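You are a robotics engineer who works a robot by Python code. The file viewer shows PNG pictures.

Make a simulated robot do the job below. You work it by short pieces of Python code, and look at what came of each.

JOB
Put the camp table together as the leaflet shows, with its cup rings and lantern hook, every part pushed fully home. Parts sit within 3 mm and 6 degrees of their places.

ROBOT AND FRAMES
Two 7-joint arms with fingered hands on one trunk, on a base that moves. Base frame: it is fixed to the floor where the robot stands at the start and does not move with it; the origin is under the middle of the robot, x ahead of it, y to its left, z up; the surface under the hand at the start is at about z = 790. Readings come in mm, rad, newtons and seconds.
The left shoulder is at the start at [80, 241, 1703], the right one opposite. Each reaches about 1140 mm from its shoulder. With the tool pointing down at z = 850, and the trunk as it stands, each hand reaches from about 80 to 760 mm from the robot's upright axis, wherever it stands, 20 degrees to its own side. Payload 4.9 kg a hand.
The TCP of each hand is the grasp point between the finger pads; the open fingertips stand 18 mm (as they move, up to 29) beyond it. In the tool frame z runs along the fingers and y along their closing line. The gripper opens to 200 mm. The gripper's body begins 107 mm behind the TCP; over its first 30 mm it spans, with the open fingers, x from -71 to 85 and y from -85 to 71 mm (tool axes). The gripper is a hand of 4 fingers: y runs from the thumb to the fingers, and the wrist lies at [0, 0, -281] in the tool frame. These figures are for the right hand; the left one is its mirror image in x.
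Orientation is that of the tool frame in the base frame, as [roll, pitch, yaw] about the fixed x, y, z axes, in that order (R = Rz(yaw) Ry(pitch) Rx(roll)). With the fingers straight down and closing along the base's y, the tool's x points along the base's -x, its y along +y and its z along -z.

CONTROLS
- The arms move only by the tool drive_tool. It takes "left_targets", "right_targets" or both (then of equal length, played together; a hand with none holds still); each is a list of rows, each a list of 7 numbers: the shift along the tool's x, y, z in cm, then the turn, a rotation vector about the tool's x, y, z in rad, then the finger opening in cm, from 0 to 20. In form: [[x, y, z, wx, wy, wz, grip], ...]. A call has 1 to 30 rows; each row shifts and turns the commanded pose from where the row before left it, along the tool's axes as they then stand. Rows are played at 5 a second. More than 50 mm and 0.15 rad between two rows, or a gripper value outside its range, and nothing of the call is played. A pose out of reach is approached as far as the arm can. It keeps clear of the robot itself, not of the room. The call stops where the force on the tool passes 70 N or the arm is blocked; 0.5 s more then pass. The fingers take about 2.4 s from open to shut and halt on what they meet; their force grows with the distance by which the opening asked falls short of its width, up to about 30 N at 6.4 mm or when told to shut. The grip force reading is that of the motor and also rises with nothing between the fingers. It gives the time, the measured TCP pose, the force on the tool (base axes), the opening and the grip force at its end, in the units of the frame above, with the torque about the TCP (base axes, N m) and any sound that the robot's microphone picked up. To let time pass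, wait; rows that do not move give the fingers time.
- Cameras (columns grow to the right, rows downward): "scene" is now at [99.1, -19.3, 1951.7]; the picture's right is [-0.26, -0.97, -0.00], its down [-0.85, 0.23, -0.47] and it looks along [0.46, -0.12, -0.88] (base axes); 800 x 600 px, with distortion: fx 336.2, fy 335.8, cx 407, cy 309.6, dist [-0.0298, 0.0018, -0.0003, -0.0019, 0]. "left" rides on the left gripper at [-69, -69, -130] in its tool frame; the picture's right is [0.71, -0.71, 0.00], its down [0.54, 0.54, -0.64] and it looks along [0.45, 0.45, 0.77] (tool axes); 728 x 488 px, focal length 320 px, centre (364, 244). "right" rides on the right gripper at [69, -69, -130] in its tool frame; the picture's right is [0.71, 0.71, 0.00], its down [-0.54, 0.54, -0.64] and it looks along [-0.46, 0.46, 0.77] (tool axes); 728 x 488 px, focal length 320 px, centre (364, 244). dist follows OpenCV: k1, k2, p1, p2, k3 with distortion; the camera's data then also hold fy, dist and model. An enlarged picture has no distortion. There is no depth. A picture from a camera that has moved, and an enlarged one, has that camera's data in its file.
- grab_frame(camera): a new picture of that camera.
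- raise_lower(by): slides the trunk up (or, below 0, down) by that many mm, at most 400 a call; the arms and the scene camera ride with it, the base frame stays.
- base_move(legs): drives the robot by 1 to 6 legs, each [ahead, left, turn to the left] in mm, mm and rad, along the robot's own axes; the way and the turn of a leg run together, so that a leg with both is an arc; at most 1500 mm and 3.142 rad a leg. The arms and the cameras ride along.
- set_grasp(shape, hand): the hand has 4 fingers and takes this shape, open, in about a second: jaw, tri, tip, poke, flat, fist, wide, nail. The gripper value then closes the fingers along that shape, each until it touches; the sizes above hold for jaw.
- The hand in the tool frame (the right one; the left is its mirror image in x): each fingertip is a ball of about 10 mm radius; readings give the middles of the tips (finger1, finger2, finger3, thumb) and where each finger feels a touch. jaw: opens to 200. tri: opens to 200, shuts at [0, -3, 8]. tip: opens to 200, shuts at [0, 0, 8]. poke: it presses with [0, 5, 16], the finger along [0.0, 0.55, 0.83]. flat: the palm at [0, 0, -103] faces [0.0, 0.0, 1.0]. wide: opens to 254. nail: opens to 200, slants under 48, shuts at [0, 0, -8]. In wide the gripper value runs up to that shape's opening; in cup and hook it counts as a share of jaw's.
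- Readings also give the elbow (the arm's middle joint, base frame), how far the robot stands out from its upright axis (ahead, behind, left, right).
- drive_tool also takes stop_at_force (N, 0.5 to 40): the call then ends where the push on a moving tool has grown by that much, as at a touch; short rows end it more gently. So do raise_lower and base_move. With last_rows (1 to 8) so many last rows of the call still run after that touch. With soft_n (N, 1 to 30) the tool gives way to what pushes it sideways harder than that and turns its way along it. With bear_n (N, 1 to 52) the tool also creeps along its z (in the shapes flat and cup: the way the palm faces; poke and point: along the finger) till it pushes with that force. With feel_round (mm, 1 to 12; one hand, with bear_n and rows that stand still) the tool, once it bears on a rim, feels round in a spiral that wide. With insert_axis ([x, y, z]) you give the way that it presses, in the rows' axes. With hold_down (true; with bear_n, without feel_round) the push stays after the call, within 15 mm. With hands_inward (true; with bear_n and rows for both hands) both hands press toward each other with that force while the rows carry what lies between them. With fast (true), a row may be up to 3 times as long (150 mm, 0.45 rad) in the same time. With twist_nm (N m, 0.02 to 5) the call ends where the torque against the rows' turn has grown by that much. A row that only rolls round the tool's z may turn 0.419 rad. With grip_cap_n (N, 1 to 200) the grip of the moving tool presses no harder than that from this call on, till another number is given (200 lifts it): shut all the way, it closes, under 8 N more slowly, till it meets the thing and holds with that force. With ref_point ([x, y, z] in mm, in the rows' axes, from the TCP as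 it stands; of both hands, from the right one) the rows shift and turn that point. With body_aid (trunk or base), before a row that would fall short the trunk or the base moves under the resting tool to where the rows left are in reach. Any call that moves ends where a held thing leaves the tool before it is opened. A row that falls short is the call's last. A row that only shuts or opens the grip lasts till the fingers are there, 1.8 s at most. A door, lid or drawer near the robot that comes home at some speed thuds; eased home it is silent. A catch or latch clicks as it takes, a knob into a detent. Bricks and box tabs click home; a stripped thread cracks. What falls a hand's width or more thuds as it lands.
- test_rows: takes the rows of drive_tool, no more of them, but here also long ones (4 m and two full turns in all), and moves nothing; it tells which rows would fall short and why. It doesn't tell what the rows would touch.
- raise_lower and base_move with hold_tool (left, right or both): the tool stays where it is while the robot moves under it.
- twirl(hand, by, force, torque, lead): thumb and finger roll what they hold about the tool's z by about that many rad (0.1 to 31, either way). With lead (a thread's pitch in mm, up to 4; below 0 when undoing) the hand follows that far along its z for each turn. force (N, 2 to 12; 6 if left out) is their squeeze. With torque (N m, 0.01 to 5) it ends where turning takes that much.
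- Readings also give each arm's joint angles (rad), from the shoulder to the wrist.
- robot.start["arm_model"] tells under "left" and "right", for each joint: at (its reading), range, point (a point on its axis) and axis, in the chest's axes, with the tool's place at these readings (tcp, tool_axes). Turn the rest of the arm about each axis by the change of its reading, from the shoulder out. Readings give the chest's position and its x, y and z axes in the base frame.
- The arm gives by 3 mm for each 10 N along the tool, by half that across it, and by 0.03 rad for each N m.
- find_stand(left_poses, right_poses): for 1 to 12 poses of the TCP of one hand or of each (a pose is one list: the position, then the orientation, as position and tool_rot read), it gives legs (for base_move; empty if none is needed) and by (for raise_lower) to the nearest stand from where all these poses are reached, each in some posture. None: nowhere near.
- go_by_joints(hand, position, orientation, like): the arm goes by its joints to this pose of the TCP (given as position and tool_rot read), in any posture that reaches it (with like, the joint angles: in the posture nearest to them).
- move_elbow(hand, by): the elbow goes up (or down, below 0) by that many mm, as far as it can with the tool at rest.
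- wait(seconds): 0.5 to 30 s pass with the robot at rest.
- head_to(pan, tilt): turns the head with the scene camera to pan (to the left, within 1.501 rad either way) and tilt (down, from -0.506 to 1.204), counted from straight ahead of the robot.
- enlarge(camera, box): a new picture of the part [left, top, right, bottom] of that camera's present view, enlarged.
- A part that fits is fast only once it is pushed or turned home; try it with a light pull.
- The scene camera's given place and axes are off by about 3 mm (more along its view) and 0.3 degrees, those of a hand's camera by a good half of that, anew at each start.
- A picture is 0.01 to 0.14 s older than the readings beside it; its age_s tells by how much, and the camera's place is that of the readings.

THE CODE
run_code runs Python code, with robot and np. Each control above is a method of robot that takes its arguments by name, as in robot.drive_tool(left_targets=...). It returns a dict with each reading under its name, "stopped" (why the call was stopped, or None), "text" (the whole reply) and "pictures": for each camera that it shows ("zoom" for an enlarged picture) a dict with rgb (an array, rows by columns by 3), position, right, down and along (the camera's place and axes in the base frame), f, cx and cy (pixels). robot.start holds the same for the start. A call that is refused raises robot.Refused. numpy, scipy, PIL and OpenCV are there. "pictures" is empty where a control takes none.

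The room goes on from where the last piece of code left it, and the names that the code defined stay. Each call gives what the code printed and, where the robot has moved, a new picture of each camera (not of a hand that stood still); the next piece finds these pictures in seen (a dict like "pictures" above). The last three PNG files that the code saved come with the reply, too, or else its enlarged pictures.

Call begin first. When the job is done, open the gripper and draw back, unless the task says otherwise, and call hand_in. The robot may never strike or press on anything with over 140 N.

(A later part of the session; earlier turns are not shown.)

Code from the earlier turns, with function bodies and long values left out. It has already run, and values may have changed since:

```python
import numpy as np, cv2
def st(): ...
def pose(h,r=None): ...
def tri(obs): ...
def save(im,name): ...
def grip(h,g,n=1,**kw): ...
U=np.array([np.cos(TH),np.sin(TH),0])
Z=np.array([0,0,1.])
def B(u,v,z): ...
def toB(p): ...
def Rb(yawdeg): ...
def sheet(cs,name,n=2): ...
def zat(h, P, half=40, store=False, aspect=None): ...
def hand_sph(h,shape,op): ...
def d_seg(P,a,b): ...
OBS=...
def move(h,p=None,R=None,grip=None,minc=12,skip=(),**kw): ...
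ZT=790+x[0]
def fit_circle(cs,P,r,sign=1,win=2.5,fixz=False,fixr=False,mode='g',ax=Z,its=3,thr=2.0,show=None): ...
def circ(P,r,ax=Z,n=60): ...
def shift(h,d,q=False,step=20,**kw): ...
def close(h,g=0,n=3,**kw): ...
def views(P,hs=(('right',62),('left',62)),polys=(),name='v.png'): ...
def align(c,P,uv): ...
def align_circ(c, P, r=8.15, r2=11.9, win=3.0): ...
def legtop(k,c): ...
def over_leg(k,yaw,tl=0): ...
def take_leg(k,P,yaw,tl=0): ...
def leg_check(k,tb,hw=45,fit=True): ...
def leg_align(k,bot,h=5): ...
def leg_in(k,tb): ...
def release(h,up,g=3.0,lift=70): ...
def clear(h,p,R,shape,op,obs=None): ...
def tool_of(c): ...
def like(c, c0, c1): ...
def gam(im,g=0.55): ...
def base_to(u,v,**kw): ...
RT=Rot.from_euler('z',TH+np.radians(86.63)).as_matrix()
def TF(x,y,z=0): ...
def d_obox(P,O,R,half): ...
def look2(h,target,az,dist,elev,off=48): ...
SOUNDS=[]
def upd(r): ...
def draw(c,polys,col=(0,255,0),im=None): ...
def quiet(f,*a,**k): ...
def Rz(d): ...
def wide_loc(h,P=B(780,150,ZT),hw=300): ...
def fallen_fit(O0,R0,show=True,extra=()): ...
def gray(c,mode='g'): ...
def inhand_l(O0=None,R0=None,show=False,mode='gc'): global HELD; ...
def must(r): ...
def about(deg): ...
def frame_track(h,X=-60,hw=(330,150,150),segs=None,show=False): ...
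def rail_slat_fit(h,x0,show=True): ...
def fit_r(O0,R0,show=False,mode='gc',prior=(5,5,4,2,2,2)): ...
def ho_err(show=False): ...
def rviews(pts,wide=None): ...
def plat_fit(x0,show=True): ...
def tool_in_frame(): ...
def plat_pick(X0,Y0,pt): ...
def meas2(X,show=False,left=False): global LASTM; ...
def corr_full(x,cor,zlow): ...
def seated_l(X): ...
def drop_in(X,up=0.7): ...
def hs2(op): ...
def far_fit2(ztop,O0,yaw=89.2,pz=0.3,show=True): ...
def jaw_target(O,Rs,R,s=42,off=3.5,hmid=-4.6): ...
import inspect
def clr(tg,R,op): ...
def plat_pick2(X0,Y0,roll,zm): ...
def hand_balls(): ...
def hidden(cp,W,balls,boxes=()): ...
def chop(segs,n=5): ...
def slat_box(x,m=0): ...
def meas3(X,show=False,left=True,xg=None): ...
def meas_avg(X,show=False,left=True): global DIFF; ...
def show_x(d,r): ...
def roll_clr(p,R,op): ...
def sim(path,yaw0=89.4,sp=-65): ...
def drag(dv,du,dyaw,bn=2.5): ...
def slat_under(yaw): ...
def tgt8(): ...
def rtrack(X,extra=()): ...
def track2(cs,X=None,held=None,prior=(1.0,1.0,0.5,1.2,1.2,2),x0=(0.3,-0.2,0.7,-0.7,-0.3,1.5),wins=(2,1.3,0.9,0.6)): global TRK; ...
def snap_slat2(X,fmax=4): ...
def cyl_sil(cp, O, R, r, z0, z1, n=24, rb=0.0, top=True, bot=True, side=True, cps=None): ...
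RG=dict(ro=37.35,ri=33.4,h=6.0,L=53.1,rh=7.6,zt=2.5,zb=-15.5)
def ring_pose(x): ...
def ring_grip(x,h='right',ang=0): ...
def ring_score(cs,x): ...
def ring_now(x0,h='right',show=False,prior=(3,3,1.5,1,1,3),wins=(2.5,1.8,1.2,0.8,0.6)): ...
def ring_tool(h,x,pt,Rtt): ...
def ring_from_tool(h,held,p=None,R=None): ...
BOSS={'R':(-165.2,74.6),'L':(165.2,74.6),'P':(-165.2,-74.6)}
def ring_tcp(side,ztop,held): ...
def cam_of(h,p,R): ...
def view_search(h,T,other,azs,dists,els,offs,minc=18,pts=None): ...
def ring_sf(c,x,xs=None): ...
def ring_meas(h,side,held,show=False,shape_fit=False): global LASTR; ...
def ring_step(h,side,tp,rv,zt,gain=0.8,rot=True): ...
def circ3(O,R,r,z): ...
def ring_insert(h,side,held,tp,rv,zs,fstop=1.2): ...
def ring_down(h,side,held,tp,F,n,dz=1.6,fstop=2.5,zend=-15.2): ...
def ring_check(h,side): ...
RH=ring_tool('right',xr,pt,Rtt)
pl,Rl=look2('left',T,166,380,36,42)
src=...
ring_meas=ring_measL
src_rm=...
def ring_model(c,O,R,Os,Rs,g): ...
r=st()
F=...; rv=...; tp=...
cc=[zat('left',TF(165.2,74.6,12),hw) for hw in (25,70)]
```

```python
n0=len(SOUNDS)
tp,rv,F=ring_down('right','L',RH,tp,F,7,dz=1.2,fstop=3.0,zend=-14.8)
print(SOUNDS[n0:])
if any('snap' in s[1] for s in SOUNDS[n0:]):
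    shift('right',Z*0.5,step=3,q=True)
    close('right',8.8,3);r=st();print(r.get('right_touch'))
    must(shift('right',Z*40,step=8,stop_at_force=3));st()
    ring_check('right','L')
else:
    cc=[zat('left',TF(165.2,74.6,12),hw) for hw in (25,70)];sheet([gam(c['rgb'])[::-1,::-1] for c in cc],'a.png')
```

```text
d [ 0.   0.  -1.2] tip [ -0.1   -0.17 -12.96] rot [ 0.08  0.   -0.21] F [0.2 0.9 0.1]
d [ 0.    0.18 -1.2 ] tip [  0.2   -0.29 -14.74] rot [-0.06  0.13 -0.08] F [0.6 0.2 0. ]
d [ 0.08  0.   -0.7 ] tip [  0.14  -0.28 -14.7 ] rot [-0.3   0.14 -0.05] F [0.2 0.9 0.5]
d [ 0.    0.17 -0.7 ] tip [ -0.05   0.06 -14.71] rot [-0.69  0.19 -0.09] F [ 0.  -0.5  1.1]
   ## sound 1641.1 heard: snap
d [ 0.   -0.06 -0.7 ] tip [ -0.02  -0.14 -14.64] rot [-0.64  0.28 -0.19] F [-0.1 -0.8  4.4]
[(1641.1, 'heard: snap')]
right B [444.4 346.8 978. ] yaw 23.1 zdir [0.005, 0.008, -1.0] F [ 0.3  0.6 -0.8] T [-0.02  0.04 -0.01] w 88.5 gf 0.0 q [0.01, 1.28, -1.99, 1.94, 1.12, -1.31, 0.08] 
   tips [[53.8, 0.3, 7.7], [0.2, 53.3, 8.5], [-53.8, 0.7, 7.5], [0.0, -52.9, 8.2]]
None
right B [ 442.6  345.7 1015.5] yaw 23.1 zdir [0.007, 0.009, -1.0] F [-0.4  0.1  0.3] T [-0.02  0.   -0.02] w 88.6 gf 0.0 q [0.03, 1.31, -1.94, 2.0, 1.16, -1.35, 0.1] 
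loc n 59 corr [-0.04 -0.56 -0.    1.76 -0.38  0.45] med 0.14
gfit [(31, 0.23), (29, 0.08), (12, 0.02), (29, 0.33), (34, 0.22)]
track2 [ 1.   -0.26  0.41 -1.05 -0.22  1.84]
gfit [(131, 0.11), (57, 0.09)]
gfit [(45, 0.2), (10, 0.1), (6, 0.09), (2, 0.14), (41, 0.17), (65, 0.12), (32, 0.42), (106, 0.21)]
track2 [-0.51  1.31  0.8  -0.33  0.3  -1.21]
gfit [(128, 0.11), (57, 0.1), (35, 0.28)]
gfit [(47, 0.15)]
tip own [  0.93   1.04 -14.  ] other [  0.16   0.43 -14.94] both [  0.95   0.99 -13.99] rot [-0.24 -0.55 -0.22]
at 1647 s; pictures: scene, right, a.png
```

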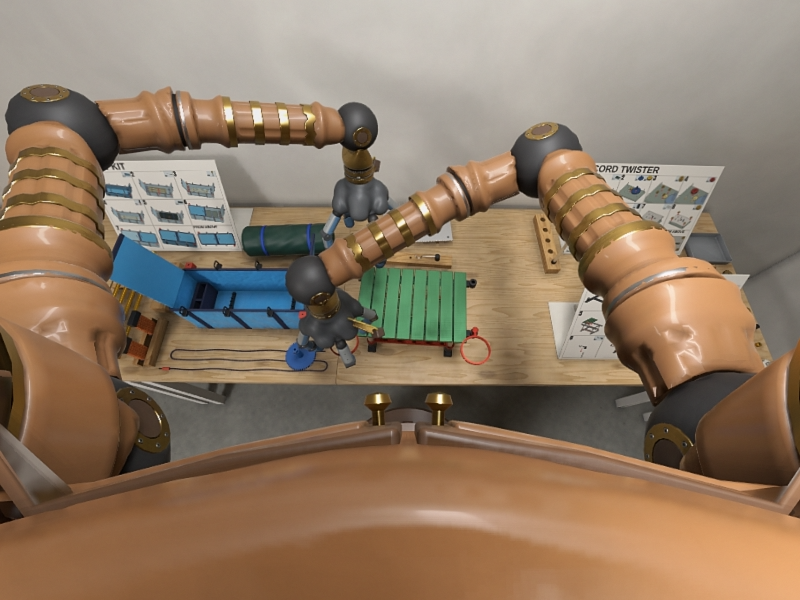

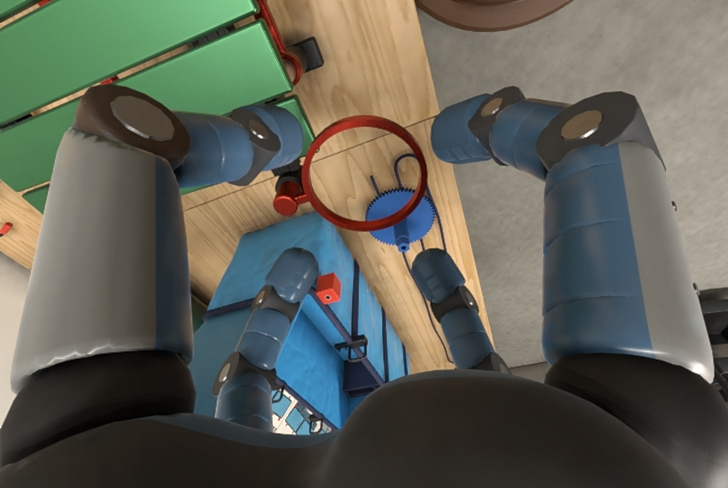

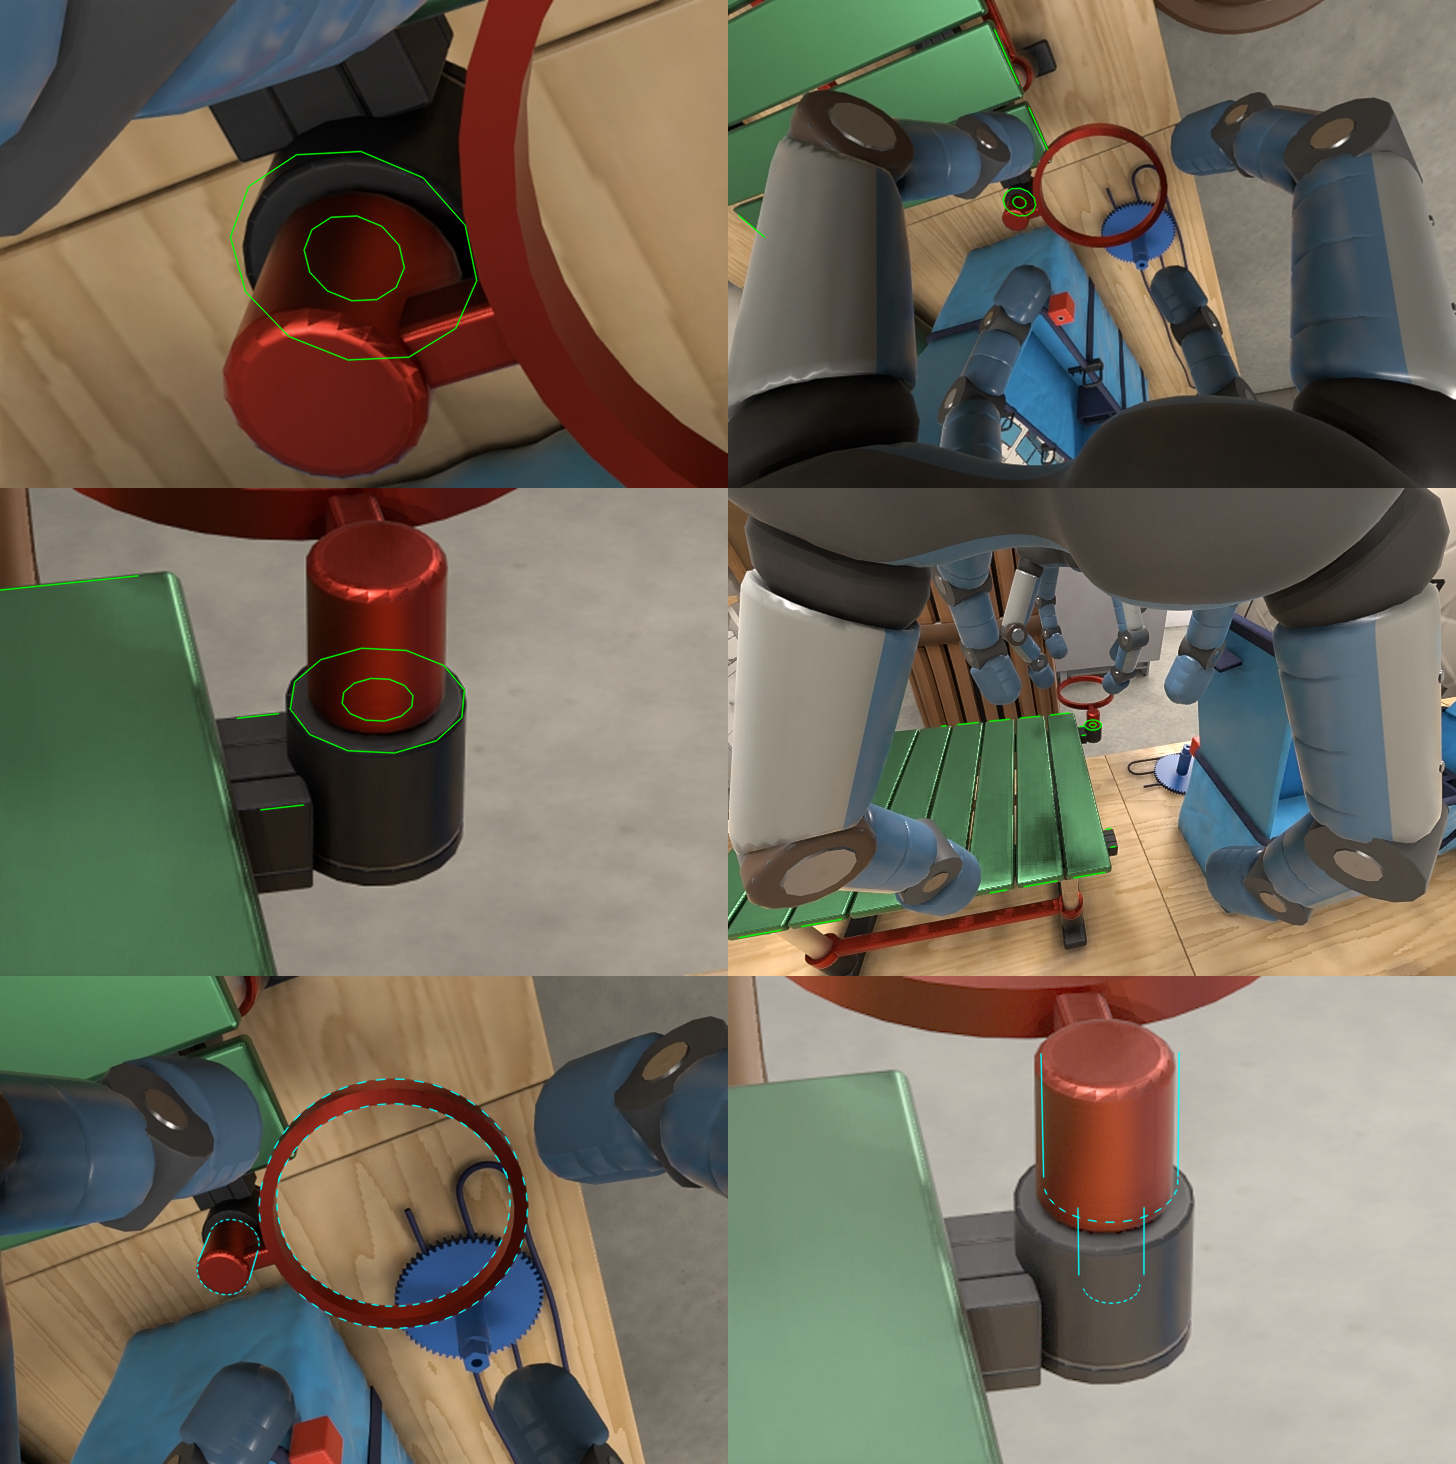

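```python
OBS['ringL']=lambda P:d_obox(P,TF(165.2,115,18),RT,(38,50,11))
move('right',B(470,300,1080),skip=('ringL',))
move('right',B(560,60,1130),Rb(30))
move('left',pl+Z*110,Rl,step=25)
move('left',B(680,330,1230),Rb(110))
move('left',B(620,330,1230),Rb(135))
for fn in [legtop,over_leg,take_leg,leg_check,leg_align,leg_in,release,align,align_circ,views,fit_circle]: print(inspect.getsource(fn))
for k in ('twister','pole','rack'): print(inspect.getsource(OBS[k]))
```

```text
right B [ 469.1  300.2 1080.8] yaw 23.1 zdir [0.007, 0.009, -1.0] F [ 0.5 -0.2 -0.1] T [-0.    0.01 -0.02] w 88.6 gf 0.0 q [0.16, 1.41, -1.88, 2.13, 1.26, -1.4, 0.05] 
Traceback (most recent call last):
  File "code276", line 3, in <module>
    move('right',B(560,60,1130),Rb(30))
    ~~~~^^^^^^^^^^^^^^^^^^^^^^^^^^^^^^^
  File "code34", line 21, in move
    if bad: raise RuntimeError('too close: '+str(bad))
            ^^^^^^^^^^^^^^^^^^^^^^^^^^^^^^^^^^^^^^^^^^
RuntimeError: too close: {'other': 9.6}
at 1648 s; pictures: scene, right
```

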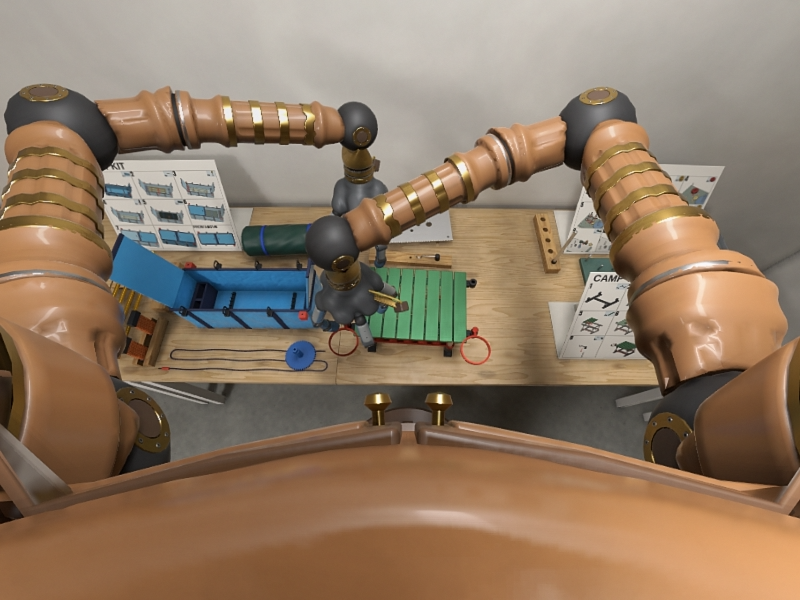

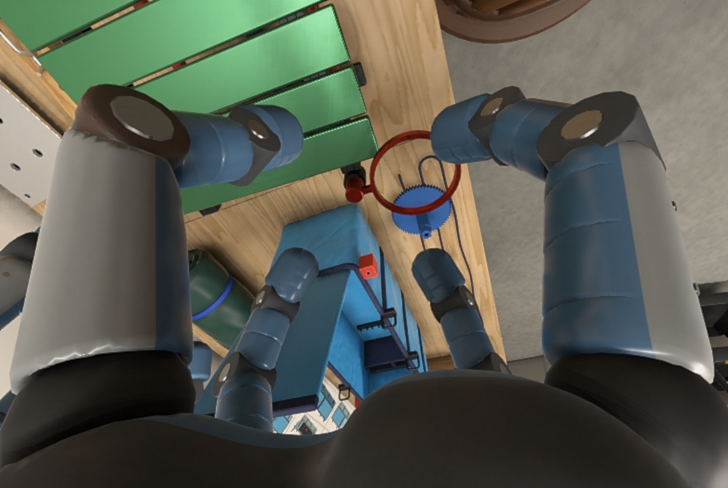

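```python
move('right',B(470,120,1080))
move('right',B(580,0,1130),Rb(30))
move('left',pl+Z*110,Rl,step=25)
move('left',B(680,330,1230),Rb(110))
move('left',B(620,330,1230),Rb(135))
```

```text
right B [ 469.5  119.  1079.8] yaw 23.1 zdir [0.007, 0.009, -1.0] F [ 0.  -0.1 -0.3] T [-0.01 -0.   -0.01] w 88.6 gf 0.0 q [0.58, 1.51, -2.03, 2.42, 1.16, -1.32, -0.06] 
right B [ 579.4    0.8 1130.6] yaw 30.0 zdir [-0.003, 0.0, -1.0] F [ 0.1 -0.3 -0.1] T [ 0.05 -0.02  0.02] w 88.6 gf 0.1 q [0.87, 1.7, -1.96, 2.29, 1.41, -1.2, -0.66] 
left B [ 677.2  299.7 1186.6] yaw 30.5 zdir [-0.202, 0.054, -0.978] F [0.3 0.2 0.6] T [-0.04 -0.01  0.02] w 138.6 gf 0.1 q [0.61, 1.62, -1.76, 1.84, 1.74, -1.5, -2.98] 
left B [ 680.9  330.9 1230.8] yaw 110.4 zdir [0.003, -0.0, -1.0] F [0.3 0.7 0.4] T [-0.01  0.02  0.02] w 138.6 gf 0.0 q [0.76, 1.77, -1.75, 2.04, 1.66, -1.32, -1.54] 
left B [ 620.   330.7 1228.8] yaw 134.7 zdir [0.001, 0.001, -1.0] F [-1.1 -0.2  0.3] T [-0.03 -0.01  0.  ] w 138.6 gf 0.0 q [0.8, 1.8, -1.75, 2.2, 1.65, -1.29, -0.99] 
at 1658 s; pictures: scene, right, left
```

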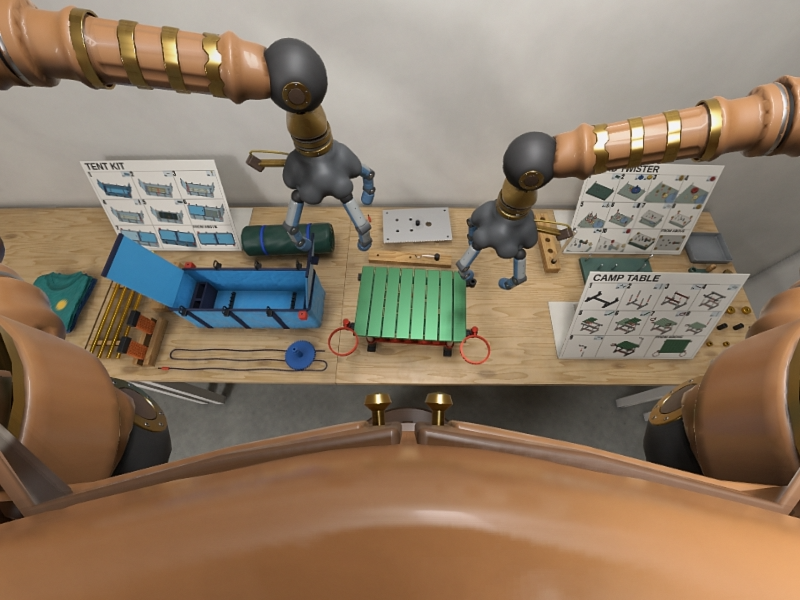

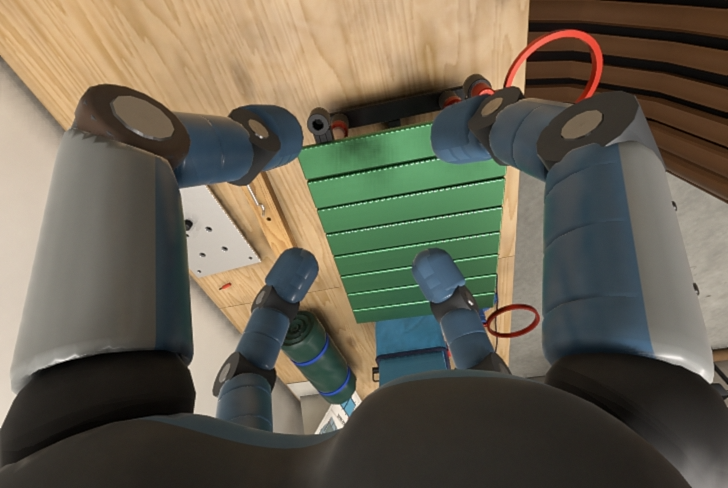

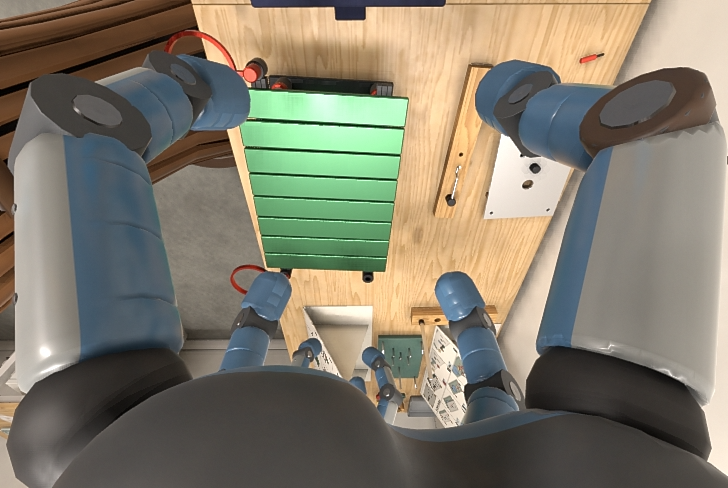

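```python
move('right',B(640,40,1160),Rb(30))
base_to(112,-15)
r=st()
move('right',B(770,-290,1150),Rb(45),grip=6)
st()
c=zat('right',B(777,-300,950),150)
c2=zat('left',B(777,-300,900),70)
sheet([c,c2['rgb'][::-1,::-1]],'a.png')
```

```text
right B [ 642.6   40.2 1159. ] yaw 30.0 zdir [-0.004, -0.001, -1.0] F [ 0.2 -0.9  0.1] T [-0.    0.01  0.03] w 88.6 gf 0.1 q [0.76, 1.71, -1.88, 2.13, 1.52, -1.23, -0.73] 
robot B [109.59 -14.12   0.  ] -14.55312799632291 None
right B [ 770.3 -289.3 1151.7] yaw 45.1 zdir [0.002, -0.002, -1.0] F [-0.3  0.7  0.3] T [-0.03 -0.02 -0.04] w 60.1 gf 0.0 q [0.9, 1.7, -1.9, 1.86, 1.6, -1.22, -1.42]
at 1664 s; pictures: scene, right, left, a.png
```

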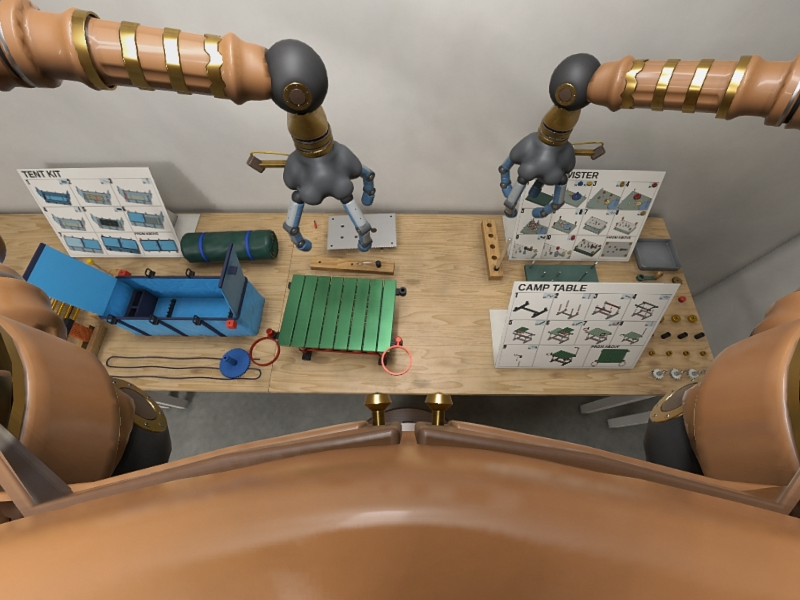

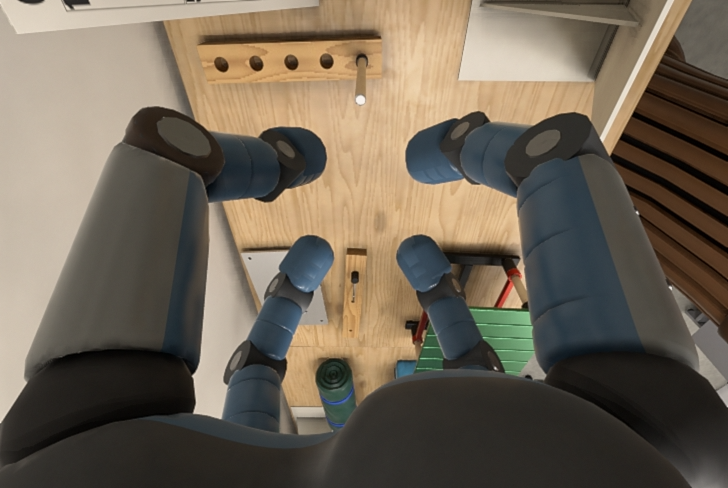

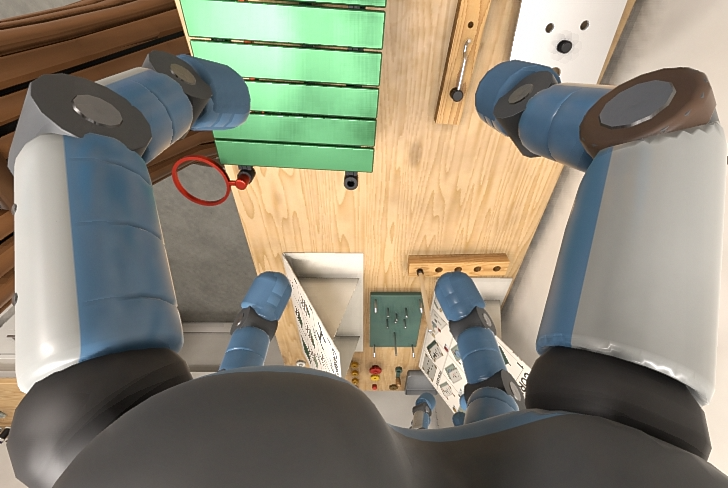

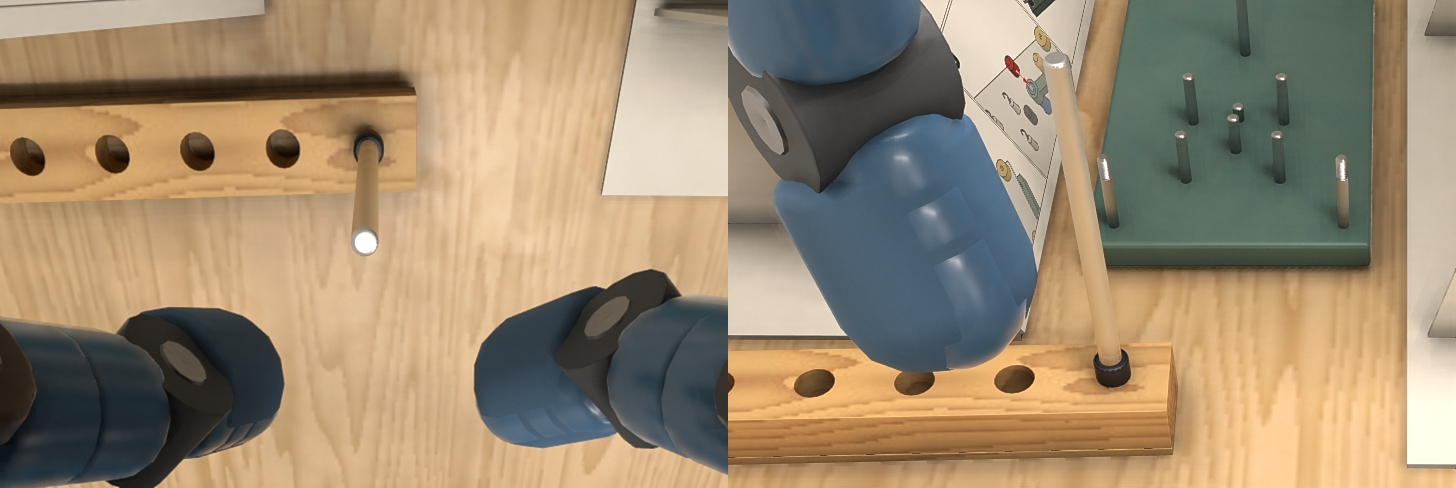

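```python
c0,c1=wide_loc('right',B(770,-250,ZT),340);cr=like(c,c0,c1)
c0,c1=wide_loc('left',B(700,-100,ZT),200);cl=like(c2,c0,c1)
top=tri([(cr,(365.5,242)),(cl,(727-(1055-728),487-60))]) if True else None
print(top)
```

```text
loc n 1172 corr [-0.03  2.37  2.15 -0.75  1.85  0.4 ] med 0.21
loc n 1439 corr [ 0.1  -0.62 -0.27  0.36 -0.97 -0.73] med 0.12
(array([ 672.19, -489.46,  990.06]), [0.52, 0.52])
at 1664 s; pictures: 7002_zoom.png, 7004_zoom.png
```

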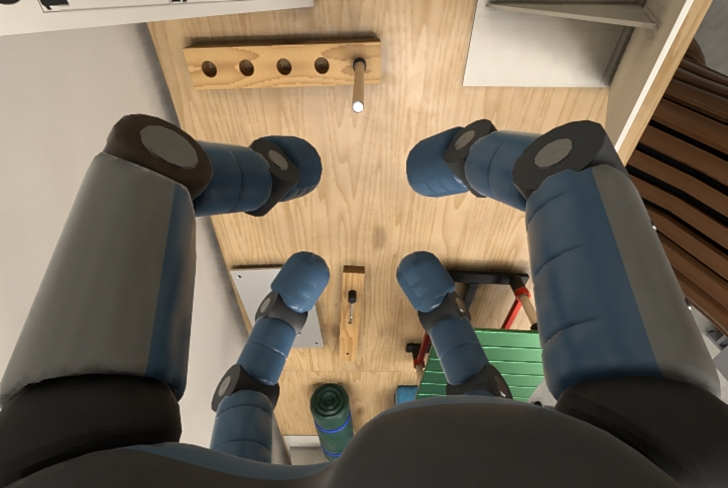

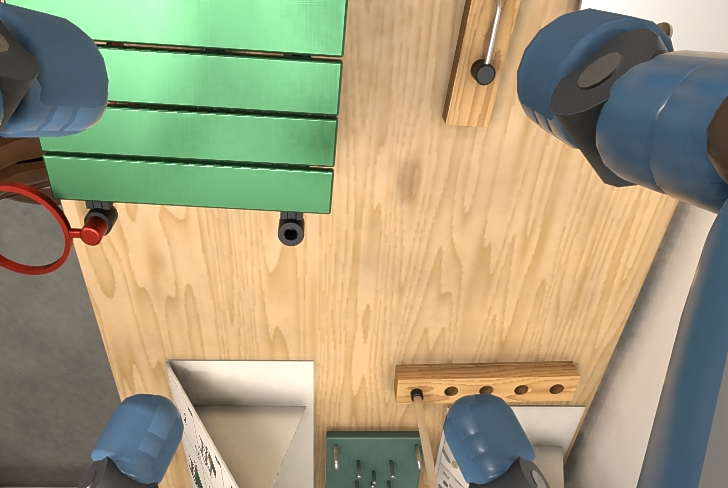

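```python
PT=top[0];print(toB(PT))
col=tri([(cr,(368,147)),(cl,(727-(1111-728),487-359))]);print(toB(col[0]),col[1])
PC=col[0]
Rg=Rb(45)
move('right',PT+Z*70,Rg,grip=3.0,step=20,skip=('pole',));grip('right',3.0,3)
move('right',PT+Z*32,Rg,step=10,skip=('pole',));st()
c0,c1=wide_loc('right',B(770,-280,ZT),340)
c=like(zat('right',PT,50),c0,c1);pt,Rtt=tool_of(c)
cl2=like(zat('left',PT,25),*wide_loc('left',B(700,-100,ZT),200))
sheet([draw(c,[circ(PT,4.65)]),draw(cl2,[circ(PT,4.65),np.array([pt,pt+Rtt[:,2]*40])])[::-1,::-1]],'a.png');print(toB(pt),toB(PT-pt))
```

```text
[ 775.97 -298.81  990.06]
[ 776.02 -300.06  831.86] [0.29, 0.29]
right B [ 777.  -297.6 1060.3] yaw 45.1 zdir [0.001, -0.005, -1.0] F [ 0.5 -0.6  0.6] T [-0.02 -0.01 -0.01] w 29.2 gf 0.1 q [0.87, 1.58, -2.0, 1.77, 1.49, -1.15, -1.44] 
right B [ 776.7 -297.5 1022.6] yaw 45.1 zdir [-0.0, -0.004, -1.0] F [0.1 0.3 0.4] T [0.01 0.   0.03] w 29.5 gf 0.0 q [0.86, 1.53, -2.03, 1.73, 1.44, -1.12, -1.44] 
loc n 781 corr [ 1.32  2.14  2.09 -0.36  0.4  -0.8 ] med 0.19
loc n 1435 corr [ 0.18 -0.64 -0.25  0.26 -1.1  -0.9 ] med 0.12
[ 775.62 -295.89 1022.71] [  0.35  -2.92 -32.65]
at 1668 s; pictures: scene, right, a.png
```

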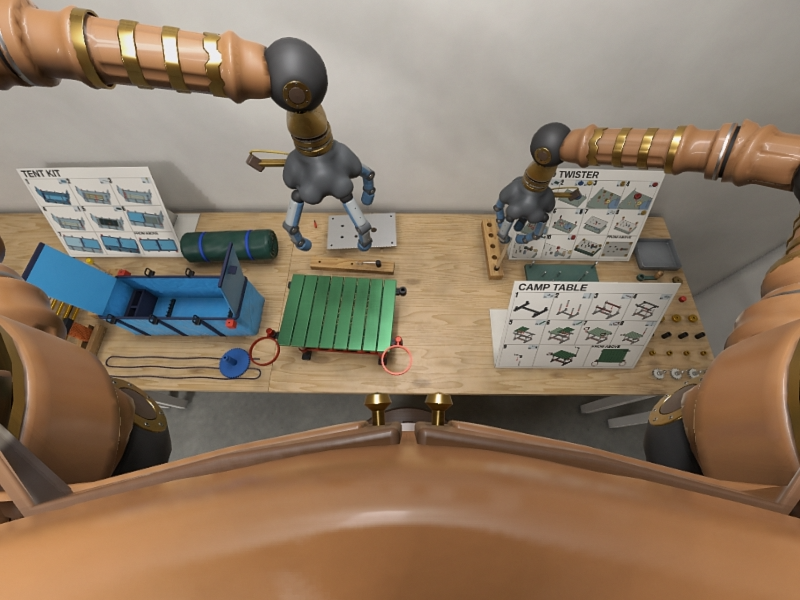

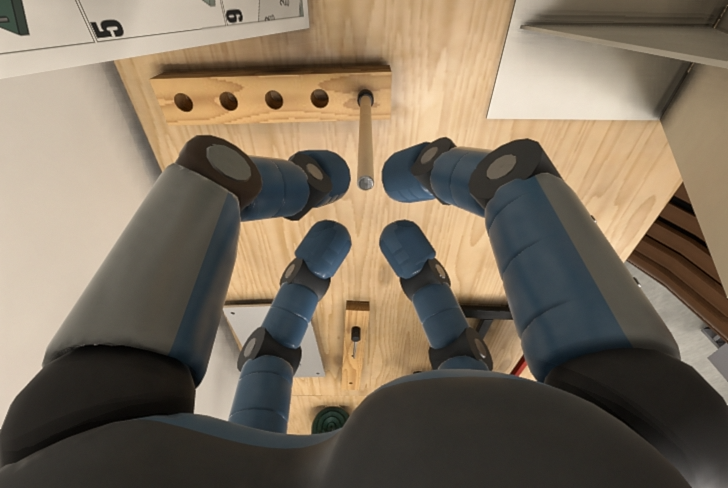

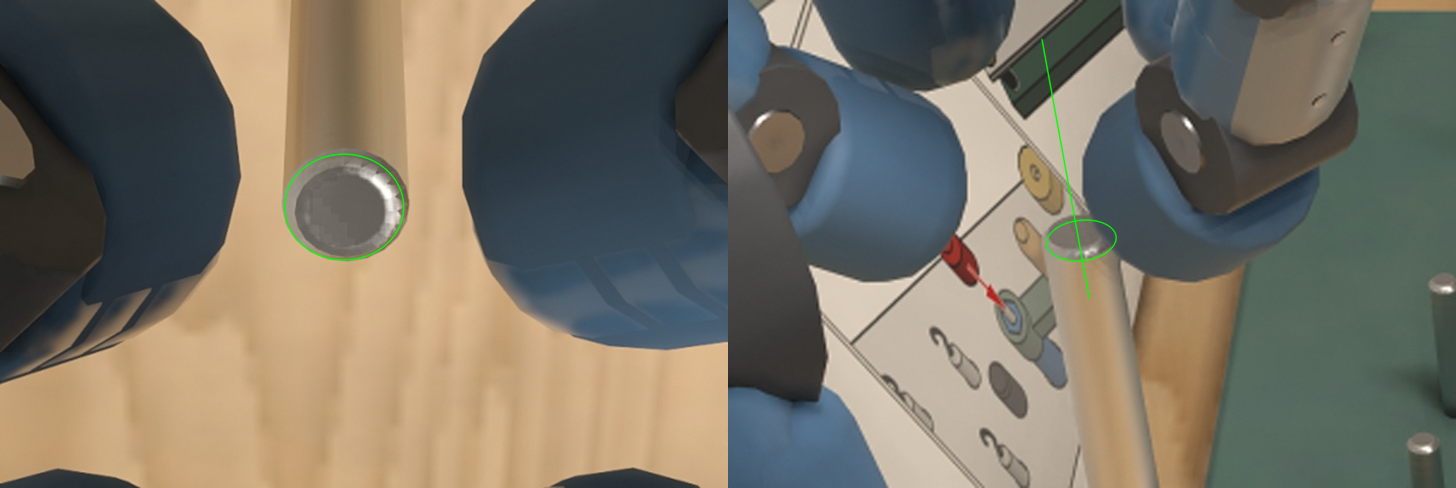

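```python
e=PT-pt;shift('right',np.r_[e[:2],-8],step=4,stop_at_force=1.5);st()
c0,c1=wide_loc('right',B(770,-280,ZT),340);c=like(zat('right',PT,50),c0,c1);pt,Rtt=tool_of(c);print(toB(PT-pt))
e=PT-Z*12-pt;r=shift('right',e,step=4,stop_at_force=1.5);r=st();print(r.get('right_touch'))
c0,c1=wide_loc('right',B(770,-280,ZT),340);c=like(zat('right',PT,70),c0,c1);pt,Rtt=tool_of(c);e=PT-Z*12-pt;print(toB(e))
if np.linalg.norm(e[:2])>0.8: shift('right',np.r_[e[:2]*0.8,0],step=3,q=True);st()
close('right',0,3,grip_cap_n=16);r=st();print(r.get('right_touch'),r['right_mean force'])
save(draw(zat('right',PT,70),[circ(PT,4.8)]),'a.png')
```

```text
right B [ 775.3 -301.5 1016.5] yaw 45.1 zdir [0.003, -0.004, -1.0] F [-0.1 -0.3 -0.9] T [ 0.03  0.03 -0.01] w 29.5 gf 0.1 q [0.86, 1.53, -2.05, 1.72, 1.44, -1.11, -1.44] 
loc n 718 corr [ 1.1   2.57  1.29 -0.4   1.01  0.04] med 0.21
[ -0.25   0.43 -25.19]
right B [ 775.3 -299.7  977.7] yaw 45.1 zdir [0.001, -0.005, -1.0] F [-0.6 -0.2 -0.5] T [-0.    0.04 -0.01] w 29.5 gf 0.1 q [0.85, 1.47, -2.08, 1.68, 1.39, -1.08, -1.45] 
None
loc n 691 corr [-0.31  1.76  1.32 -1.02  0.59 -0.4 ] med 0.18
[ 0.79 -0.81 -0.01]
right B [ 775.6 -300.2  978.7] yaw 45.1 zdir [0.003, -0.004, -1.0] F [-0.3 -0.2 -0.3] T [-0.01 -0.01 -0.03] w 4.0 gf 16.0 q [0.85, 1.47, -2.08, 1.68, 1.39, -1.08, -1.45] 
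   tips [[11.0, -0.9, 6.6], [-0.6, 12.5, 8.4], [-12.2, 0.6, 7.6], [-0.3, -10.3, 8.2]]
[[5.2, 1.2, 7.0], [-0.2, 6.4, 7.6], [-5.0, 0.8, 7.5], [-0.4, -2.9, 7.5]] [0.05, -0.27, -0.25]
at 1676 s; pictures: scene, right, a.png
```

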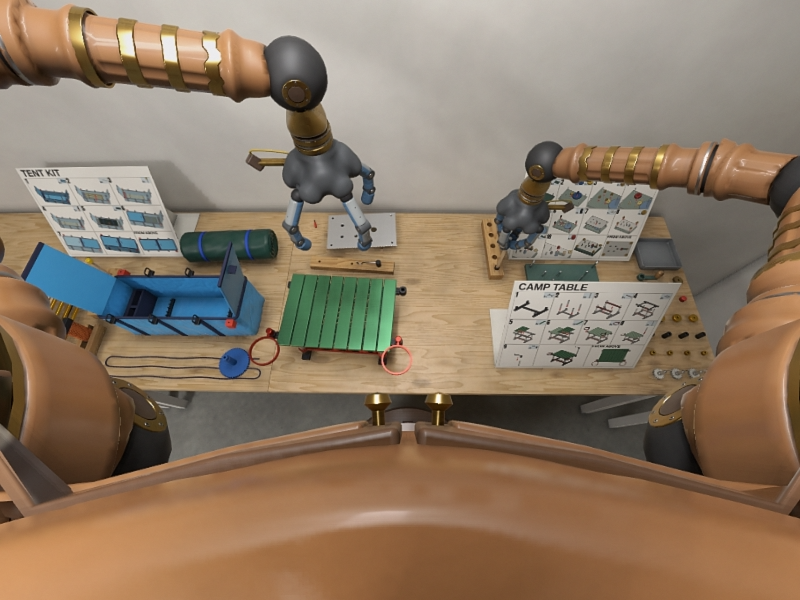

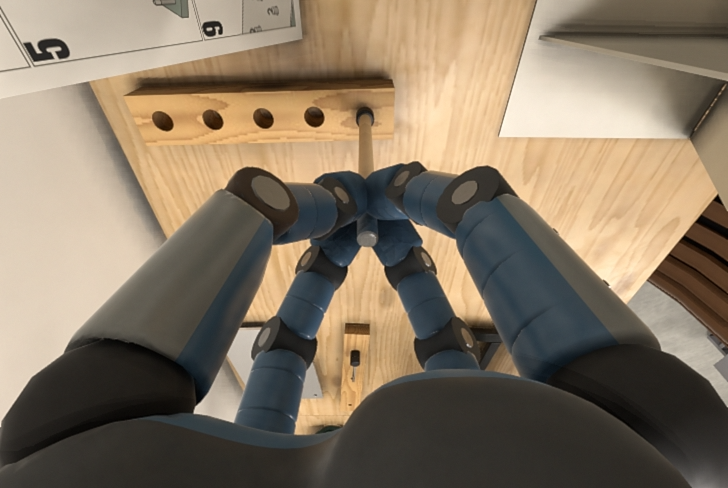

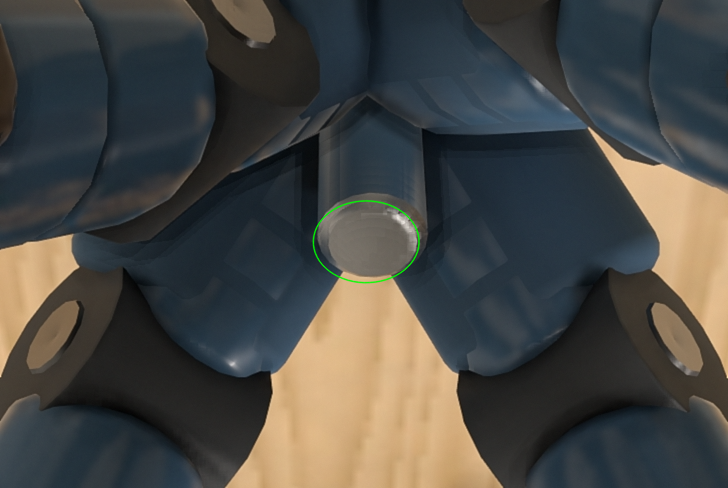

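```python
for i in range(3):
    r=shift('right',Z*8,step=2.5,stop_at_force=3,q=True);print(toB(pose('right')[0]),r['right_ft_force'],r['stopped'])
    if r['stopped']: break
if not r['stopped']: r=shift('right',Z*22,step=5,stop_at_force=3)
r=st();print(r.get('right_touch'))
p,R=pose('right');Pb=PC+Z*(p[2]-978.7)
c=zat('left',Pb-Z*15,30);c2=zat('right',Pb-Z*15,45)
sheet([c['rgb'][::-1,::-1],c2],'a.png')
```

```text
[ 775.6  -301.64  985.6 ] [1.3, 0.2, -0.1] None
[ 775.01 -301.38  993.4 ] [-0.2, 0.2, -0.8] None
[ 775.95 -302.17 1000.6 ] [0.2, -0.3, -0.4] None
right B [ 776.2 -300.  1024.2] yaw 45.1 zdir [0.003, -0.004, -1.0] F [ 0.3  0.6 -1.1] T [-0.04 -0.06 -0.03] w 3.8 gf 15.5 q [0.86, 1.55, -2.04, 1.74, 1.45, -1.12, -1.44] 
[[3.8, 1.3, 8.0], [-0.2, 6.4, 7.5], [-6.0, 0.6, 7.0], [-1.6, -4.0, 8.5]]
at 1682 s; pictures: scene, right, a.png
```

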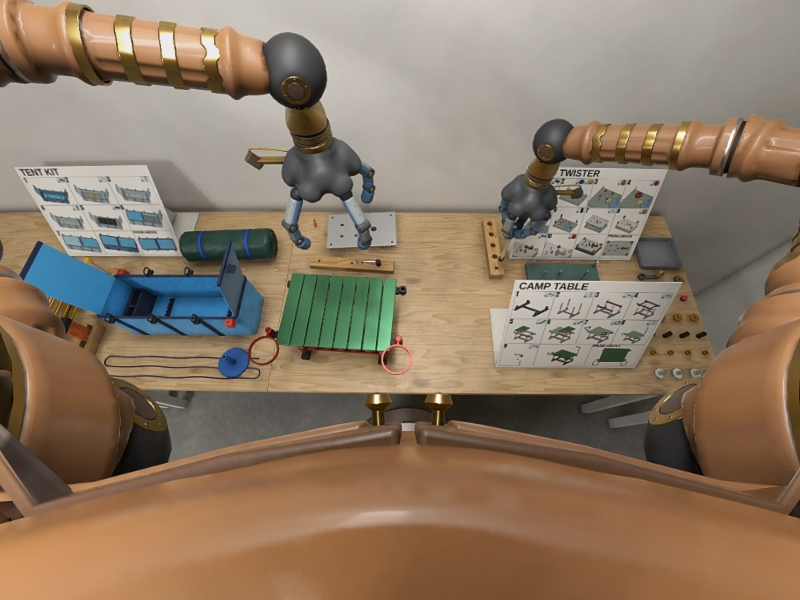

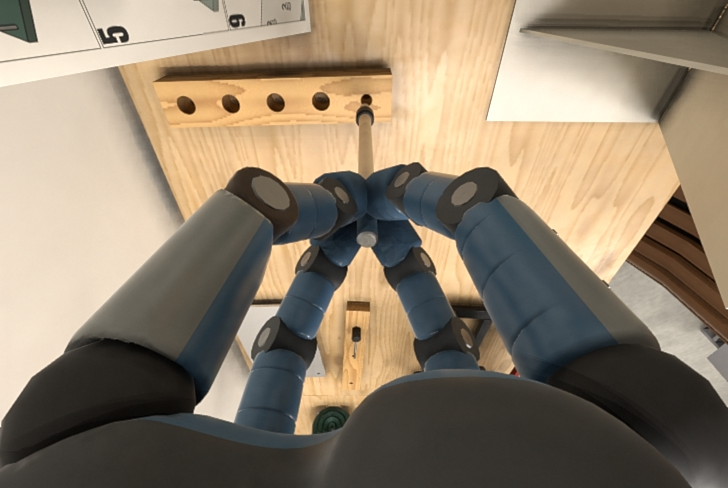

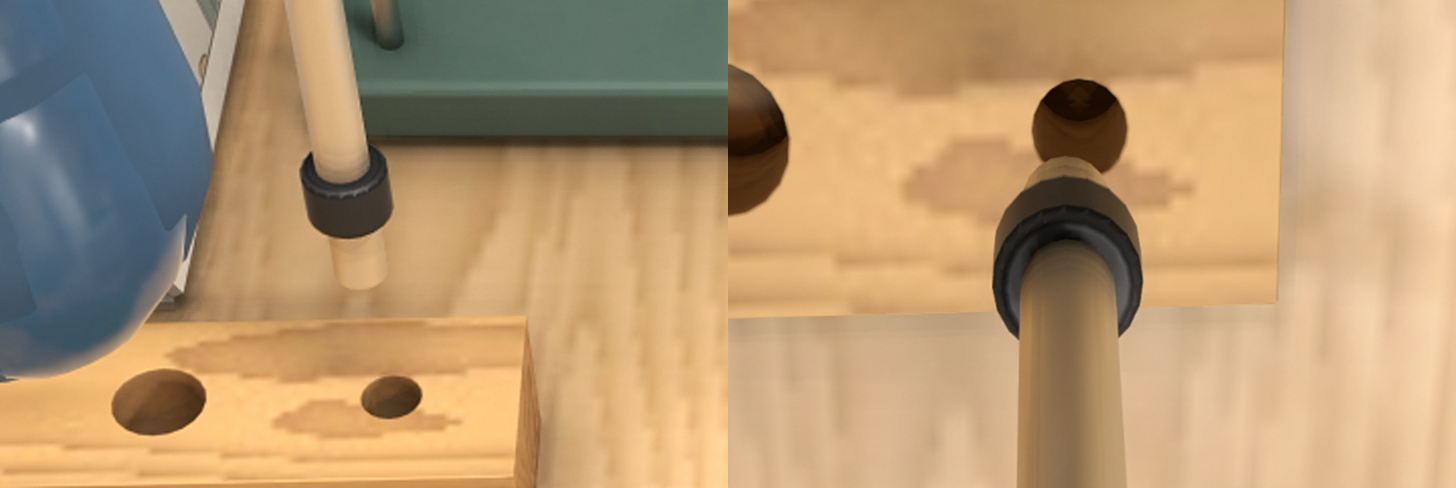

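```python
del OBS['pole']
PB=TF(*BOSS['P'],7.1)
r=must(move('right',B(770,-280,1170),step=20))
T=PB+Z*6
res=view_search('left',T,(PB+Z*172,Rg,'jaw',5),(180,200,220),(230,280),(22,30),(35,48),pts=[T,T-Z*6,T+Z*25])
for r_ in res: print(r_)
```

```text
right B [ 769.6 -278.9 1170.2] yaw 45.1 zdir [0.003, -0.004, -1.0] F [-1.2 -1.5  0.4] T [-0.03  0.01  0.01] w 3.5 gf 15.7 q [0.9, 1.71, -1.87, 1.87, 1.61, -1.25, -1.4] 
(180, 230, 22, 35, array([688.,   4., 991.]), 47, 37, 'every row is in reach\nleft fingertips at the last pose, as n')
(180, 280, 22, 35, array([ 734.,    4., 1009.]), 69, 56, 'left hand would fall short: row 12 (row 12: joint 7 at its e')
(180, 280, 22, 48, array([750.,   4., 976.]), 35, 76, 'every row is in reach\nleft fingertips at the last pose, as n')
(180, 280, 30, 35, array([ 726.,    4., 1024.]), 73, 37, 'every row is in reach\nleft fingertips at the last pose, as n')
(180, 280, 30, 48, array([747.,   4., 993.]), 39, 50, 'every row is in reach\nleft fingertips at the last pose, as n')
(200, 230, 22, 35, array([684.,  24., 991.]), 30, 35, 'every row is in reach\nleft fingertips at the last pose, as n')
(200, 280, 22, 35, array([ 728.,   40., 1009.]), 66, 56, 'every row is in reach\nleft fingertips at the last pose, as n')
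(200, 280, 22, 48, array([743.,  46., 976.]), 22, 69, 'every row is in reach\nleft fingertips at the last pose, as n')
(200, 280, 30, 35, array([ 720.,   38., 1024.]), 73, 37, 'every row is in reach\nleft fingertips at the last pose, as n')
(200, 280, 30, 48, array([740.,  45., 993.]), 30, 42, 'every row is in reach\nleft fingertips at the last pose, as n')
(220, 280, 22, 35, array([ 709.,   72., 1009.]), 31, 61, 'every row is in reach\nleft fingertips at the last pose, as n')
(220, 280, 22, 48, array([722.,  83., 976.]), 20, 67, 'every row is in reach\nleft fingertips at the last pose, as n')
(220, 280, 30, 35, array([ 703.,   67., 1024.]), 41, 37, 'every row is in reach\nleft fingertips at the last pose, as n')
(220, 280, 30, 48, array([719.,  81., 993.]), 30, 37, 'every row is in reach\nleft fingertips at the last pose, as n')
at 1684 s; pictures: scene, right
```

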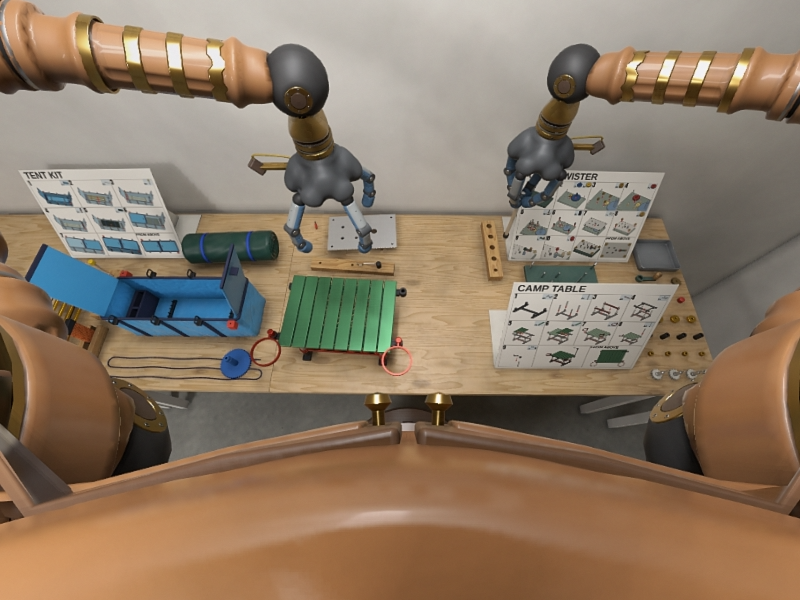

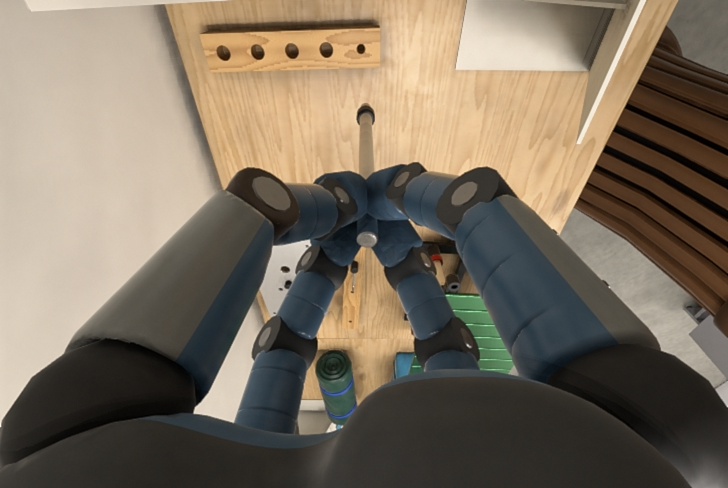

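```python
pl,Rl=look2('left',T,200,290,22,38)
s=hand_sph('left','jaw',140);P=pl+s[:,:3]@Rl.T;print('to pole',(d_seg(P,PB-Z*15,PB+Z*200)-s[:,3]-5).min(),clear('left',pl,Rl,'jaw',140))
move('left',B(760,100,1160),Rb(90))
move('left',pl+Z*70+U*20,Rl,step=30,astep=0.1)
move('left',pl,Rl,step=20)
r=must(move('right',B(640,-120,1170),step=20))
r=must(move('right',PB+Z*205,step=15));st();upd(robot.wait(seconds=1))
c=zat('left',PB+Z*25,45);c2=zat('right',PB+Z*20,40)
sheet([gam(c['rgb'])[::-1,::-1],gam(c2['rgb'])],'a.png')
```

```text
to pole 70.2187929128412 {'twister': 358.4, 'camp': 250.9, 'wall': 117.8, 'flap': 295.7, 'tentbox': 330.5, 'gear': 469.3, 'roll': 319.8, 'tentleaf': 612.9, 'legFR': 194.7, 'legFL': 273.4, 'legBR': 89.3, 'legBL': 192.0, 'rack': 304.2, 'table': 59.3, 'ringR': 177.4, 'hook': 124.0, 'ringL': 271.0, 'other': 222.1}
left B [ 761.2   99.  1160. ] yaw 89.9 zdir [-0.001, 0.004, -1.0] F [ 0.   0.7 -0.1] T [ 0.01  0.   -0.05] w 138.6 gf 0.1 q [0.61, 1.66, -1.85, 1.84, 1.58, -1.28, -1.94] 
left B [ 758.    44.8 1073.9] yaw 60.6 zdir [-0.471, -0.17, -0.865] F [-0.7  0.8  0.8] T [ 0.03 -0.02 -0.02] w 138.6 gf 0.0 q [0.42, 1.36, -1.78, 1.27, 1.92, -1.5, -2.78] 
left B [ 738.5   42.2 1006.5] yaw 60.8 zdir [-0.47, -0.169, -0.866] F [-0.3 -0.4  0.2] T [ 0.06 -0.02  0.01] w 138.6 gf 0.1 q [0.42, 1.29, -1.85, 1.25, 1.88, -1.43, -2.81] 
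right B [ 638.7 -120.4 1171.8] yaw 45.0 zdir [-0.004, 0.004, -1.0] F [-0.6  0.9 -0.4] T [-0.02 -0.03  0.  ] w 3.6 gf 16.1 q [0.7, 1.7, -1.86, 2.19, 1.51, -1.26, -0.87] 
right B [ 625.1    3.8 1161.5] yaw 45.0 zdir [0.002, 0.005, -1.0] F [ 0.7  0.1 -0.5] T [-0.04  0.01 -0.01] w 3.5 gf 15.6 q [0.42, 1.65, -1.84, 2.08, 1.5, -1.3, -0.69]
at 1696 s; pictures: scene, right, left, a.png
```

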